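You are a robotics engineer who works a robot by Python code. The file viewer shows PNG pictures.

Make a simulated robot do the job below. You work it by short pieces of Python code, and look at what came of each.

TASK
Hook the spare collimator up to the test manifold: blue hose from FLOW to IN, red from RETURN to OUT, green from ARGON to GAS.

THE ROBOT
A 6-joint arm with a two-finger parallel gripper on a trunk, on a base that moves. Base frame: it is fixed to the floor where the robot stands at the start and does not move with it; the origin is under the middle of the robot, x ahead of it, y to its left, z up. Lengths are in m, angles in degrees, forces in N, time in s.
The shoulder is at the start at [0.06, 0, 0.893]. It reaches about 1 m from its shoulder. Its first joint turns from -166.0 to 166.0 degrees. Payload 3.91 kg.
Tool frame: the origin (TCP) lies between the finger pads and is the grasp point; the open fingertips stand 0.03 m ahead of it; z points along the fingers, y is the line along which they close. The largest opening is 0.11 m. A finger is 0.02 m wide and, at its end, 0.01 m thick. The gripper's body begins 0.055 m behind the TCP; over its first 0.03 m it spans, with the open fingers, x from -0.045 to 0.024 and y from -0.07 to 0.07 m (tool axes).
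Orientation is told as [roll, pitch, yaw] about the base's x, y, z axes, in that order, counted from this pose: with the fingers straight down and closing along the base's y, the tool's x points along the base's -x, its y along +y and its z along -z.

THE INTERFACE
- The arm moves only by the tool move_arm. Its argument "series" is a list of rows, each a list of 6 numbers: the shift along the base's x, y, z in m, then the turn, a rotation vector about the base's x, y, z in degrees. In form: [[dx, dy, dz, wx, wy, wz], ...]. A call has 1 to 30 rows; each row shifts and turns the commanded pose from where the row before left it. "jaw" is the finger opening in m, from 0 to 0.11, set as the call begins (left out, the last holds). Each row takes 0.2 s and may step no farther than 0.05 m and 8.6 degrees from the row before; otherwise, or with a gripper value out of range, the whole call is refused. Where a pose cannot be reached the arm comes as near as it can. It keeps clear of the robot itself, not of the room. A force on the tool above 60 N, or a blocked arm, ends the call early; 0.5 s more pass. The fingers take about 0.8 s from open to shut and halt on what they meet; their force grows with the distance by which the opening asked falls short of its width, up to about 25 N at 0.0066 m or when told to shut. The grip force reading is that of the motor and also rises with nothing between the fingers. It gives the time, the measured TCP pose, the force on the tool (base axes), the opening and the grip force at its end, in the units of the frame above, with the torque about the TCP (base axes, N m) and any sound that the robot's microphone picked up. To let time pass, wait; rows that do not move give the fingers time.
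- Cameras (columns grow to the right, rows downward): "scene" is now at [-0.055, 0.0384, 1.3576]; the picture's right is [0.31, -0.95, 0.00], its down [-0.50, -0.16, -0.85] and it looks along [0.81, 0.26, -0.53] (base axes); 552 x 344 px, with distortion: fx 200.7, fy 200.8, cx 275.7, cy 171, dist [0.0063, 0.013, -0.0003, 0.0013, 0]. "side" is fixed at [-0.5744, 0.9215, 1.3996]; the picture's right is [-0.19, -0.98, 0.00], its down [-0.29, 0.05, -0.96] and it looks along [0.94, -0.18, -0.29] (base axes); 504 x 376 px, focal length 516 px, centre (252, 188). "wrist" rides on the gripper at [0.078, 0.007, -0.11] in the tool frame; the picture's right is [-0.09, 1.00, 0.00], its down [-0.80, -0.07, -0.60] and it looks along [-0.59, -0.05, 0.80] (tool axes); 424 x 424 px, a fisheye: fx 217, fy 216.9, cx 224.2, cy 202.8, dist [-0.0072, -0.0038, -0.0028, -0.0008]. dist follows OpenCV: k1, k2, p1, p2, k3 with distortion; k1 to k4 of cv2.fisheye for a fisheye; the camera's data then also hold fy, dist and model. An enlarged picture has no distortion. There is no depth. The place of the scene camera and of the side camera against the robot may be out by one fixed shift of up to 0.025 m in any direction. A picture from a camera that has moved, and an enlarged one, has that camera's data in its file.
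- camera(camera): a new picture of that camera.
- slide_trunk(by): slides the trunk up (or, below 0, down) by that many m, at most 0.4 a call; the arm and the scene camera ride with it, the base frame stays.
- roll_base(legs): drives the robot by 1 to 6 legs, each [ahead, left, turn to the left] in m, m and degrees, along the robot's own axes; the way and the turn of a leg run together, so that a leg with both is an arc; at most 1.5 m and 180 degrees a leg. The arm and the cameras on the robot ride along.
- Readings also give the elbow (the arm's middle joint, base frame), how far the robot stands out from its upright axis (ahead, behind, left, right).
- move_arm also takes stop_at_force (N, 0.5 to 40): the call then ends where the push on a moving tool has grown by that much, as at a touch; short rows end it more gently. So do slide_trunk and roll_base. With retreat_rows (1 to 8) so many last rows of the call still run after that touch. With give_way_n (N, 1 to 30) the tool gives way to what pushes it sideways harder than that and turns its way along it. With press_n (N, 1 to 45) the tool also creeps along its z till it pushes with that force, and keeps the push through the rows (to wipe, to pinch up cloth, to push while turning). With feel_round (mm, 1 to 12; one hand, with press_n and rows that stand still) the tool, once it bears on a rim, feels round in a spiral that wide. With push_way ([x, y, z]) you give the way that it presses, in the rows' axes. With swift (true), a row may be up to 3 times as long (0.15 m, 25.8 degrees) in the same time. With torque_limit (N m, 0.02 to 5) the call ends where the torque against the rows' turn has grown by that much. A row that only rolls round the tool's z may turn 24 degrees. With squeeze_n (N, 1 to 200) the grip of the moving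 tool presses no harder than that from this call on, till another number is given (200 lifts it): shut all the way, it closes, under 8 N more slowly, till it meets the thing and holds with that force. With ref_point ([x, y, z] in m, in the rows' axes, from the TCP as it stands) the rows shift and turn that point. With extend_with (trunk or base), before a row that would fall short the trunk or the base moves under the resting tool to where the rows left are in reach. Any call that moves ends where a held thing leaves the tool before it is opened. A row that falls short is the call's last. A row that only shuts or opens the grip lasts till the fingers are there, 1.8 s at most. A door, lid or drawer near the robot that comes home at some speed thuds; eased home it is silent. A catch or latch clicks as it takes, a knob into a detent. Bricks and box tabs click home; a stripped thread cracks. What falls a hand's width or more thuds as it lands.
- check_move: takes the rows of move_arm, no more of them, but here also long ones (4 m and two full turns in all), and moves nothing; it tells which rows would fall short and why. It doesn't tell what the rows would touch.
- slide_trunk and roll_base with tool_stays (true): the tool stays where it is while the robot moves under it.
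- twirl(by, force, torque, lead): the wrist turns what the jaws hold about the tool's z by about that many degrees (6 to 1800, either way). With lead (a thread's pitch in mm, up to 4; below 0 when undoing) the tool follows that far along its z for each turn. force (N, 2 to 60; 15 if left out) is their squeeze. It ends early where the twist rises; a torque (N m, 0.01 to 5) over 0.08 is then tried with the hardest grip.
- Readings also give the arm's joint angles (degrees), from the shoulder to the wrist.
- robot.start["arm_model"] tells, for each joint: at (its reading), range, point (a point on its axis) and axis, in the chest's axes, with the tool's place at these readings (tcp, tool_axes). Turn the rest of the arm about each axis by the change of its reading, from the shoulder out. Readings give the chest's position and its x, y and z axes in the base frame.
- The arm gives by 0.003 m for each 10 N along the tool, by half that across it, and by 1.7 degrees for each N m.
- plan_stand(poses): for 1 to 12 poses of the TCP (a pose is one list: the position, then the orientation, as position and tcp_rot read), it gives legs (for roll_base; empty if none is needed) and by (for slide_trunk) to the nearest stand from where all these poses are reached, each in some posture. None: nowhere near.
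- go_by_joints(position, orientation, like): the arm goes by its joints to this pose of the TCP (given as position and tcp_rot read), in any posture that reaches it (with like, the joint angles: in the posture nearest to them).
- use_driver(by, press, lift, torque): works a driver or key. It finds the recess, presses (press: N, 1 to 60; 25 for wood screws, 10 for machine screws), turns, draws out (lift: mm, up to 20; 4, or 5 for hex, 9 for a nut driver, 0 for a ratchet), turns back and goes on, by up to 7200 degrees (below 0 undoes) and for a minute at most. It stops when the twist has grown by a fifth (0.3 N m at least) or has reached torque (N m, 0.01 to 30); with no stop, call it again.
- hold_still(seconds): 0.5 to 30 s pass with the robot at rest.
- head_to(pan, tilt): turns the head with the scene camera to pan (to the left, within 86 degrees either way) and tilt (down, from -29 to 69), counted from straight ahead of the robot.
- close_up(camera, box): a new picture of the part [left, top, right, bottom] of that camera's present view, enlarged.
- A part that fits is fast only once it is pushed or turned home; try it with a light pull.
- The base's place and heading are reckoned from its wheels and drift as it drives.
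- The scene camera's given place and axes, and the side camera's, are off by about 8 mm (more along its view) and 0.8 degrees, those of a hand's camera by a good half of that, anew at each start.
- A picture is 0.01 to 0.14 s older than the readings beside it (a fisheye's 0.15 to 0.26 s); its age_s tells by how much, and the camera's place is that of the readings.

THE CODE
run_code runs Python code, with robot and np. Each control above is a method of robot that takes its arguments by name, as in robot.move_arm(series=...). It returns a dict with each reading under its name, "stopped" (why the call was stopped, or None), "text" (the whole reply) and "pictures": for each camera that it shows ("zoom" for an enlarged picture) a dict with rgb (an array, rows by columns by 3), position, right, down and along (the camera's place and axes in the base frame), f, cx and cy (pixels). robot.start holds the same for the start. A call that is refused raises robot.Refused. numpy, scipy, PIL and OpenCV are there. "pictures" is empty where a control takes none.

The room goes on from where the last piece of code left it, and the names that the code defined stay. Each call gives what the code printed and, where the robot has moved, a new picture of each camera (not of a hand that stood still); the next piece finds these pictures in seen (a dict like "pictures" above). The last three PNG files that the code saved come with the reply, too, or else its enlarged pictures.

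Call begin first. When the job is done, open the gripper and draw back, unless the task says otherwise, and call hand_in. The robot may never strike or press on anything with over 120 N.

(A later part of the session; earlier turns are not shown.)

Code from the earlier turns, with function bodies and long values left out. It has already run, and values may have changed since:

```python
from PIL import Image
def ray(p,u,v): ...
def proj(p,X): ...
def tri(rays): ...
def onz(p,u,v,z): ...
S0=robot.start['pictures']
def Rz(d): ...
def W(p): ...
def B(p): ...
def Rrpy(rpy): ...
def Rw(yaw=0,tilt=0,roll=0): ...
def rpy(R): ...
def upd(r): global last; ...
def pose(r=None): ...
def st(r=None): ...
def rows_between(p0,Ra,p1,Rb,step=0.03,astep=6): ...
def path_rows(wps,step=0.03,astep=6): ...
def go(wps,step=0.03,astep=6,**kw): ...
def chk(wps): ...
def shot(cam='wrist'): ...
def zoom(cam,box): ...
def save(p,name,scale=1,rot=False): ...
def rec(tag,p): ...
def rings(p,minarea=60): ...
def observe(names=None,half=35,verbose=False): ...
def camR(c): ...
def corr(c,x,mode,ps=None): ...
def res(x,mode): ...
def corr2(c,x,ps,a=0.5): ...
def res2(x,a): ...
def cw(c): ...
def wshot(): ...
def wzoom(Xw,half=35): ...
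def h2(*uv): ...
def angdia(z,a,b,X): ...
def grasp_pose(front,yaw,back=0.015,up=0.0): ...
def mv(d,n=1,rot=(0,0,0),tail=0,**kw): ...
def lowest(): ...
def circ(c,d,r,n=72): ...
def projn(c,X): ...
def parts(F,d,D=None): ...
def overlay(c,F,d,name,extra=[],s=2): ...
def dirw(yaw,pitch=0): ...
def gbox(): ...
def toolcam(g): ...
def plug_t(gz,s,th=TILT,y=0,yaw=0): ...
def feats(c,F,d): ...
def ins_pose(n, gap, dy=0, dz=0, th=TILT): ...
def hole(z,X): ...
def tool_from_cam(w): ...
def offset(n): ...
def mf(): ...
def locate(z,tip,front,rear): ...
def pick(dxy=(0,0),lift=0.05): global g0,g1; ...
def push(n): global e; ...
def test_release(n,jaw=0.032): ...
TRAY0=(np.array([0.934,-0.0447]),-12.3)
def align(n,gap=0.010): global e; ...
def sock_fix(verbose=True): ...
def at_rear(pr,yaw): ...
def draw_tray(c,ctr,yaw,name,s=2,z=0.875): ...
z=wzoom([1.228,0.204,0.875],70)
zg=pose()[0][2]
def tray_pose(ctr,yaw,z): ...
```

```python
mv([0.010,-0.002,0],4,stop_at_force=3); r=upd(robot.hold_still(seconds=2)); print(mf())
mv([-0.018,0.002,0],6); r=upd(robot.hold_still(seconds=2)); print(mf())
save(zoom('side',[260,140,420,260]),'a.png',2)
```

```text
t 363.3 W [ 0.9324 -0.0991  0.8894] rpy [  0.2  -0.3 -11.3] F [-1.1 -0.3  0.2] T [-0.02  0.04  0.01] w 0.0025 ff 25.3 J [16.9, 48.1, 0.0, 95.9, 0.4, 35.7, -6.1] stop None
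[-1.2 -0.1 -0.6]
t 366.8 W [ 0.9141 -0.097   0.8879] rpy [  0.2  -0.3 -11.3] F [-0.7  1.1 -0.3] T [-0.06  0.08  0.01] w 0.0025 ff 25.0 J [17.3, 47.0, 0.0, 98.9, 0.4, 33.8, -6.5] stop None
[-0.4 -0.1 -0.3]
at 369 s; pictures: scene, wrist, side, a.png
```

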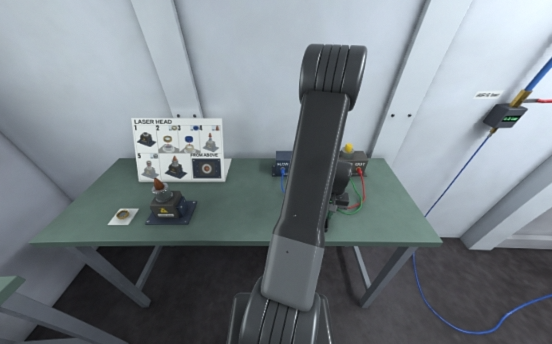

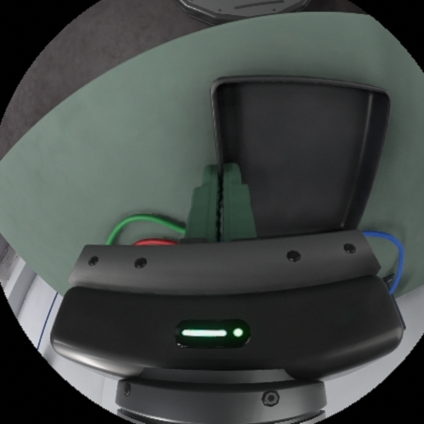

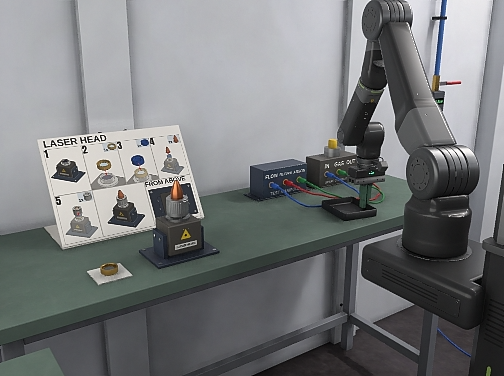

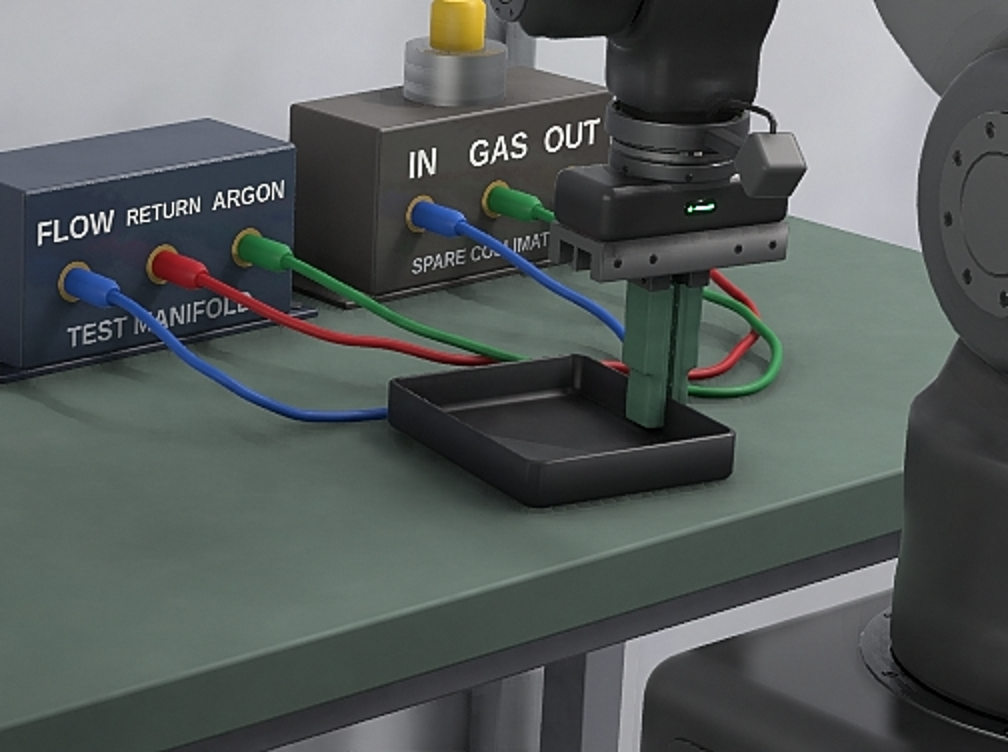

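```python
mv([0,0,-0.003],3,stop_at_force=2); mv([0,0,0],1,tail=3,jaw=0.02); upd(robot.hold_still(seconds=1))
mv([0,0,0.06],4); go([([1.0,-0.05,1.06],Rw(0,0))]); mv([0,0,0],3)
t1=cw(zoom('wrist',[110,5,330,225])); draw_tray(t1,*TRAY0,'a.png')
upd(robot.hold_still(seconds=20))
t2=cw(zoom('wrist',[110,5,330,225])); draw_tray(t2,*TRAY0,'b.png')
```

```text
t 369.7 W [ 0.9139 -0.0968  0.8878] rpy [  0.2  -0.3 -11.3] F [-0.2 -0.3 -0.2] T [-0.07  0.04 -0.01] w 0.0025 ff 24.8 J [17.3, 46.9, 0.0, 99.0, 0.4, 33.8, -6.5] stop stopped in row 2: the force on the tool changed by as much as was asked; the commanded pose now lies on the row's line, as far along as the tool got
t 371.0 W [ 0.914  -0.0964  0.8881] rpy [  0.2  -0.3 -11.5] F [ 0.  -0.2  0.2] T [-0.01 -0.03 -0.02] w 0.0203 ff 0.1 J [17.3, 46.9, 0.0, 99.0, 0.4, 33.9, -6.5] stop None
t 373.2 W [ 0.9131 -0.097   0.9501] rpy [  0.2  -0.2 -11.3] F [ 0.6  1.2 -0.1] T [-0.01  0.    0.01] w 0.0203 ff 0.0 J [17.4, 39.4, 0.0, 98.2, 0.3, 42.1, -6.5] stop None
t 374.7 W [ 1.0014 -0.0485  1.0598] rpy [ 0.   0.2 -0.1] F [-0.8  0.4 -0.7] T [ 0.02 -0.01  0.01] w 0.0203 ff 0.1 J [9.1, 35.1, 0.0, 81.5, -0.1, 63.3, -9.3] stop None
t 375.3 W [ 1.0011 -0.0487  1.0594] rpy [ 0.1  0.1 -0.1] F [0.4 0.7 0.4] T [ 0.01 -0.   -0.05] w 0.0203 ff 0.1 J [9.1, 35.2, 0.0, 81.6, 0.0, 63.2, -9.3] stop None
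at 395 s; pictures: scene, wrist, side, a.png, b.png
```

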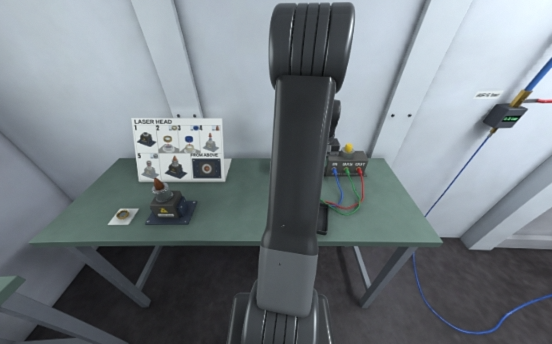

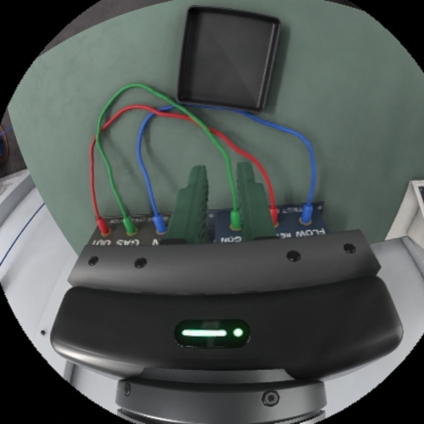

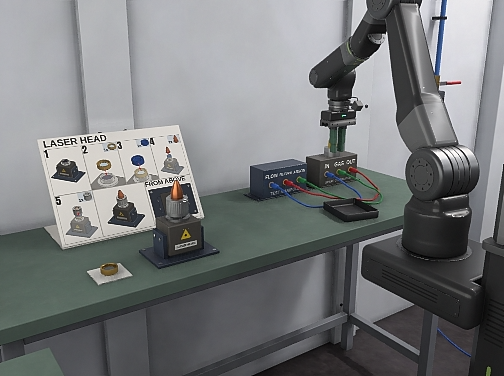

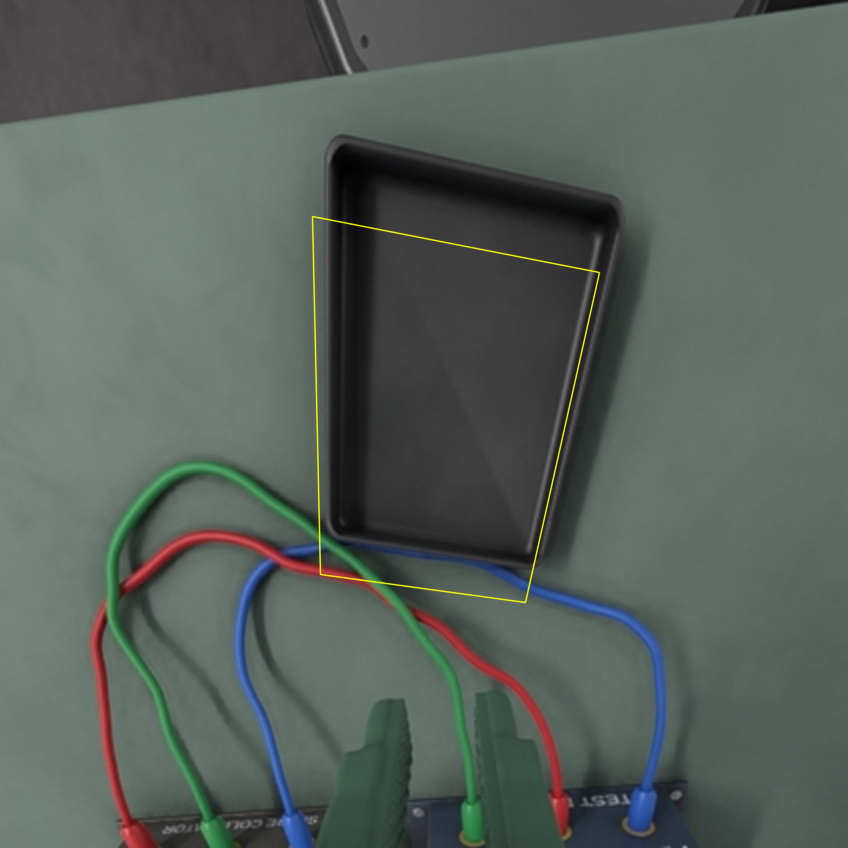

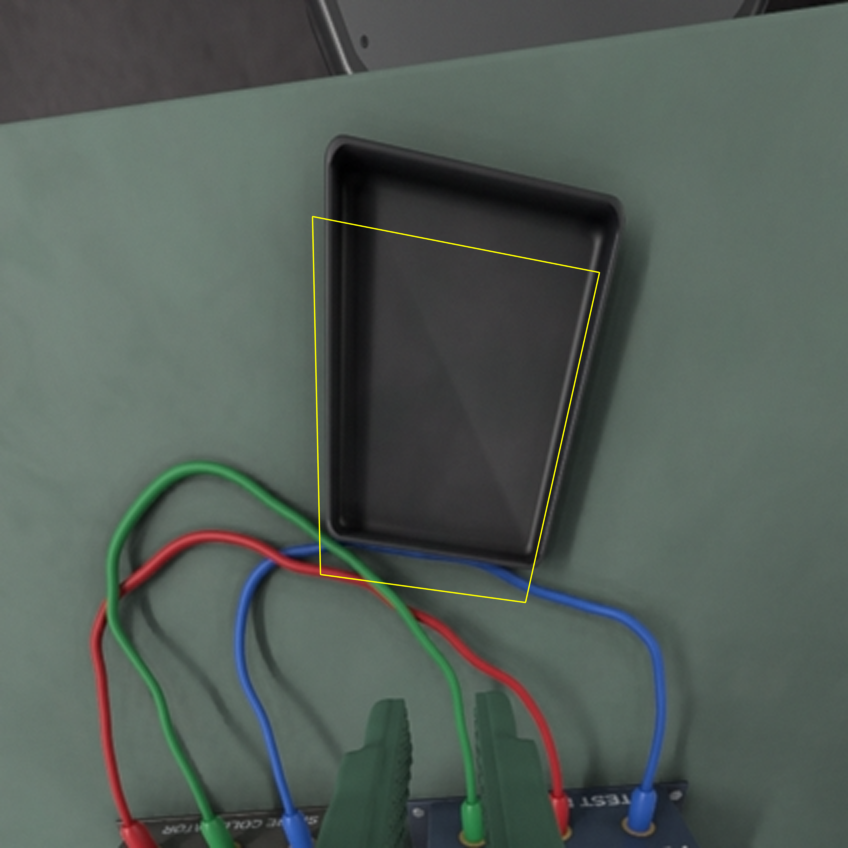

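```python
cs=np.array([W(onz(t2,*h2(*q),0.875)) for q in [(325,541),(539,567),(626,199),(327,131)]]); ctr=cs.mean(0)[:2]
d=(cs[0]+cs[1]-cs[2]-cs[3]); print('tray centre',ctr,'offset',np.linalg.norm(ctr-TRAY0[0]),'yaw',np.degrees(np.arctan2(d[1],d[0])))
go([([1.12,-0.10,1.06],Rw(0,0))]); mv([0,0,0],3)
save(cw(zoom('wrist',[100,95,350,215])),'a.png',2)
go([([1.0,0.0,1.2],Rw(0,0)),([0.85,0.22,1.28],Rw(0,0))],jaw=0.11); mv([0,0,0],3)
save(zoom('side',[240,135,390,230]),'b.png',2)
now_=np.asarray(shot('side')['rgb'],np.uint8); s0=np.asarray(S0['side']['rgb'],np.uint8)
Image.fromarray(np.vstack([s0[120:310,20:420],now_[120:310,20:420]])).resize((1000,950),Image.BICUBIC).save('c.png')
```

```text
tray centre [ 0.9154 -0.0363] offset 0.02040585351783972 yaw -13.151518678439837
t 396.8 W [ 1.1199 -0.1003  1.0593] rpy [ 0.1  0.2 -0.1] F [0.2 0.  0.2] T [ 0.    0.01 -0.01] w 0.0203 ff 0.1 J [12.0, 50.3, 0.0, 54.1, 0.0, 75.6, -12.2] stop None
t 397.4 W [ 1.1199 -0.1019  1.0596] rpy [ 0.1  0.1 -0.1] F [1.2 0.5 0.8] T [ 0.02  0.   -0.01] w 0.0203 ff 0.0 J [12.1, 50.3, 0.0, 54.2, 0.0, 75.4, -12.3] stop None
t 401.9 W [0.8499 0.2207 1.2808] rpy [-0.1 -0.4  0.4] F [ 0.1 -0.2 -0.1] T [-0.01  0.01  0.02] w 0.11 ff 0.2 J [-30.8, 5.4, 0.0, 82.8, -0.3, 91.5, 30.1] stop None
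t 402.6 W [0.8499 0.2207 1.2808] rpy [-0.1 -0.4  0.4] F [0.5 0.3 0.2] T [0.04 0.01 0.02] w 0.11 ff 0.0 J [-30.8, 5.4, 0.0, 82.8, -0.3, 91.5, 30.1] stop None
at 403 s; pictures: scene, wrist, side, a.png, b.png, c.png
```

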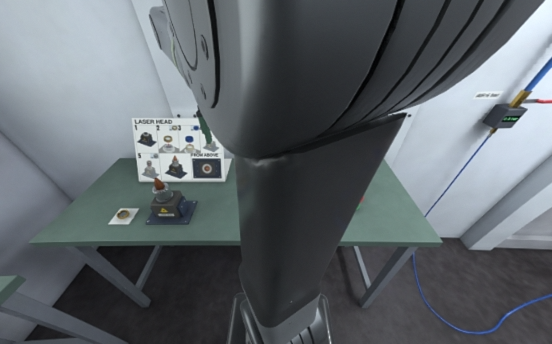

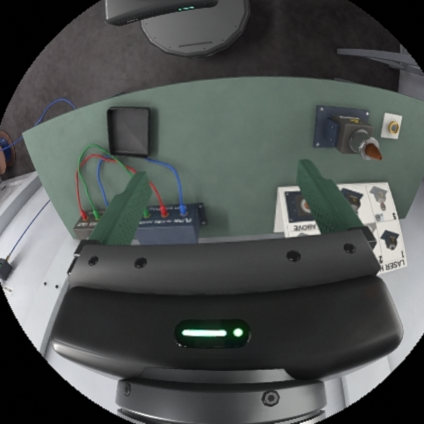

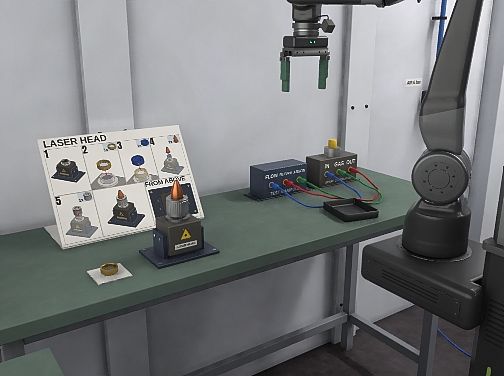

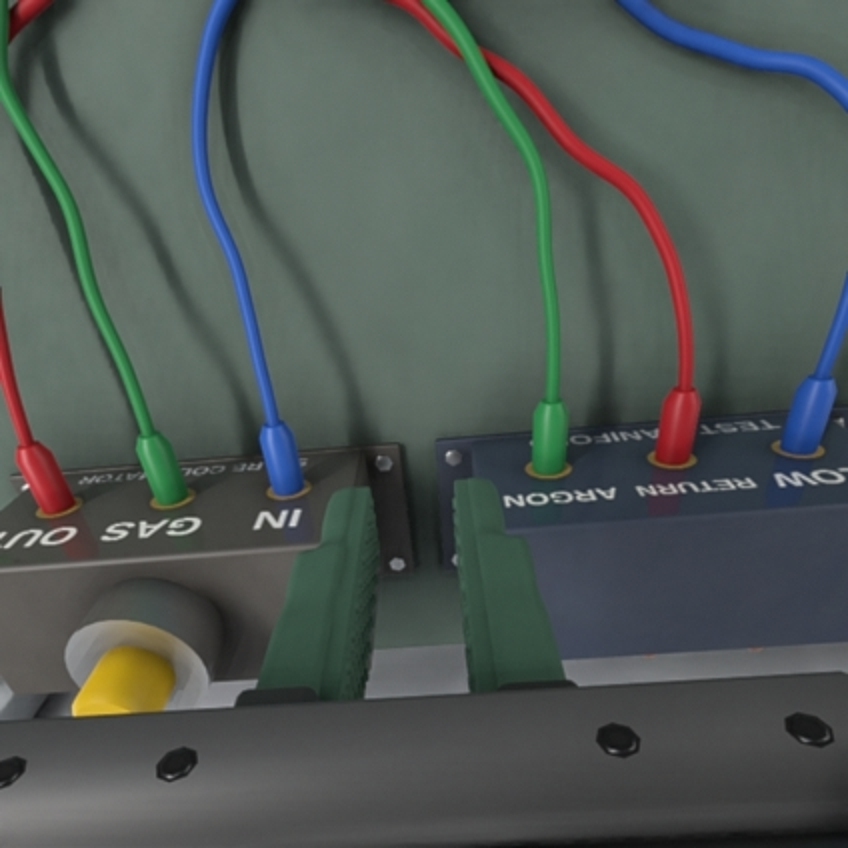

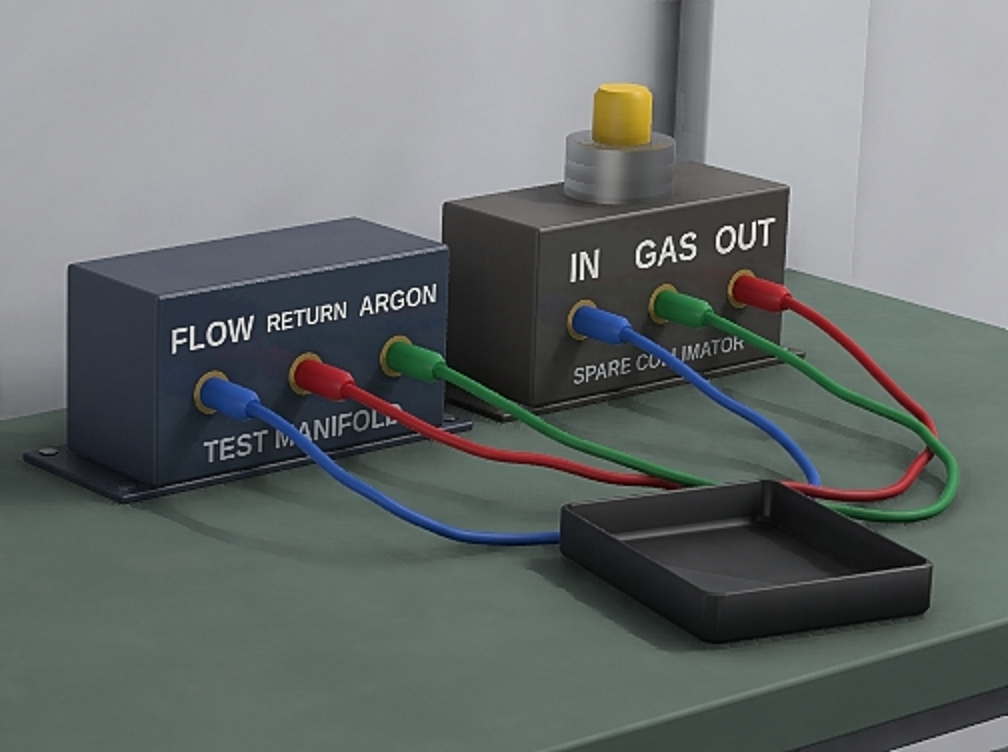

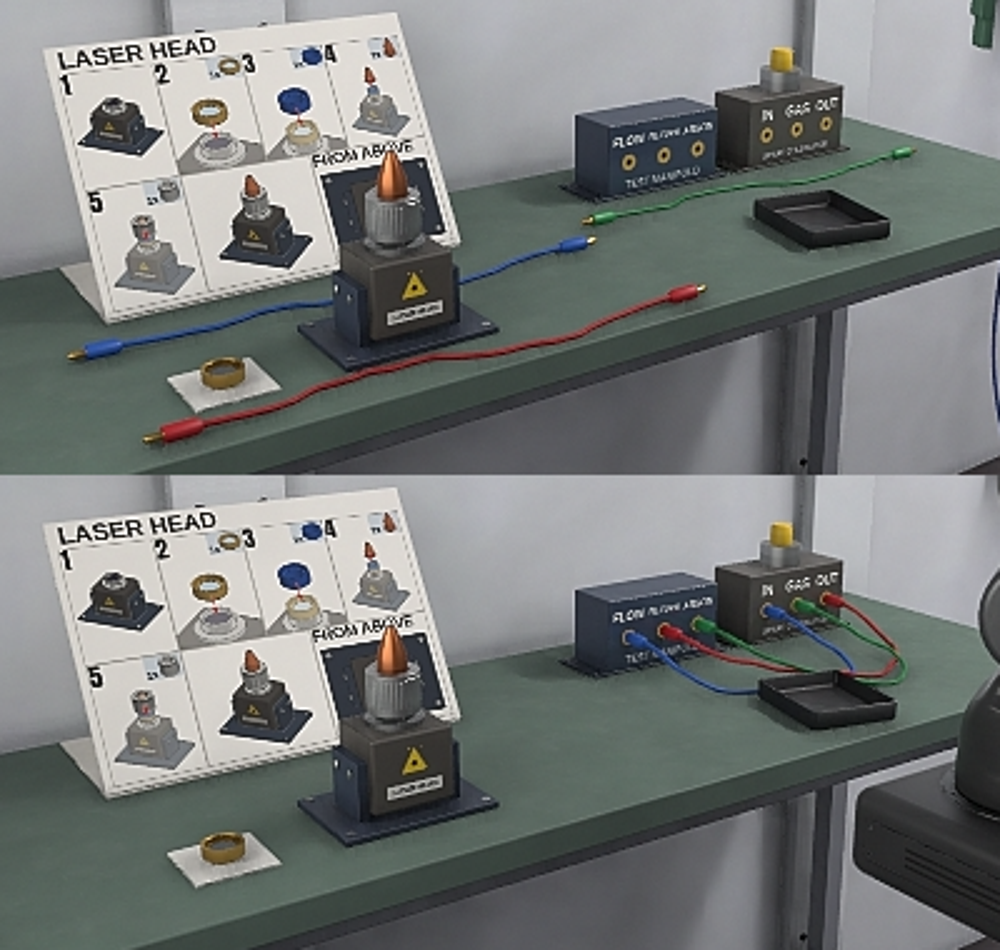

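Request:
hand_in()

```text
Handed in.
```

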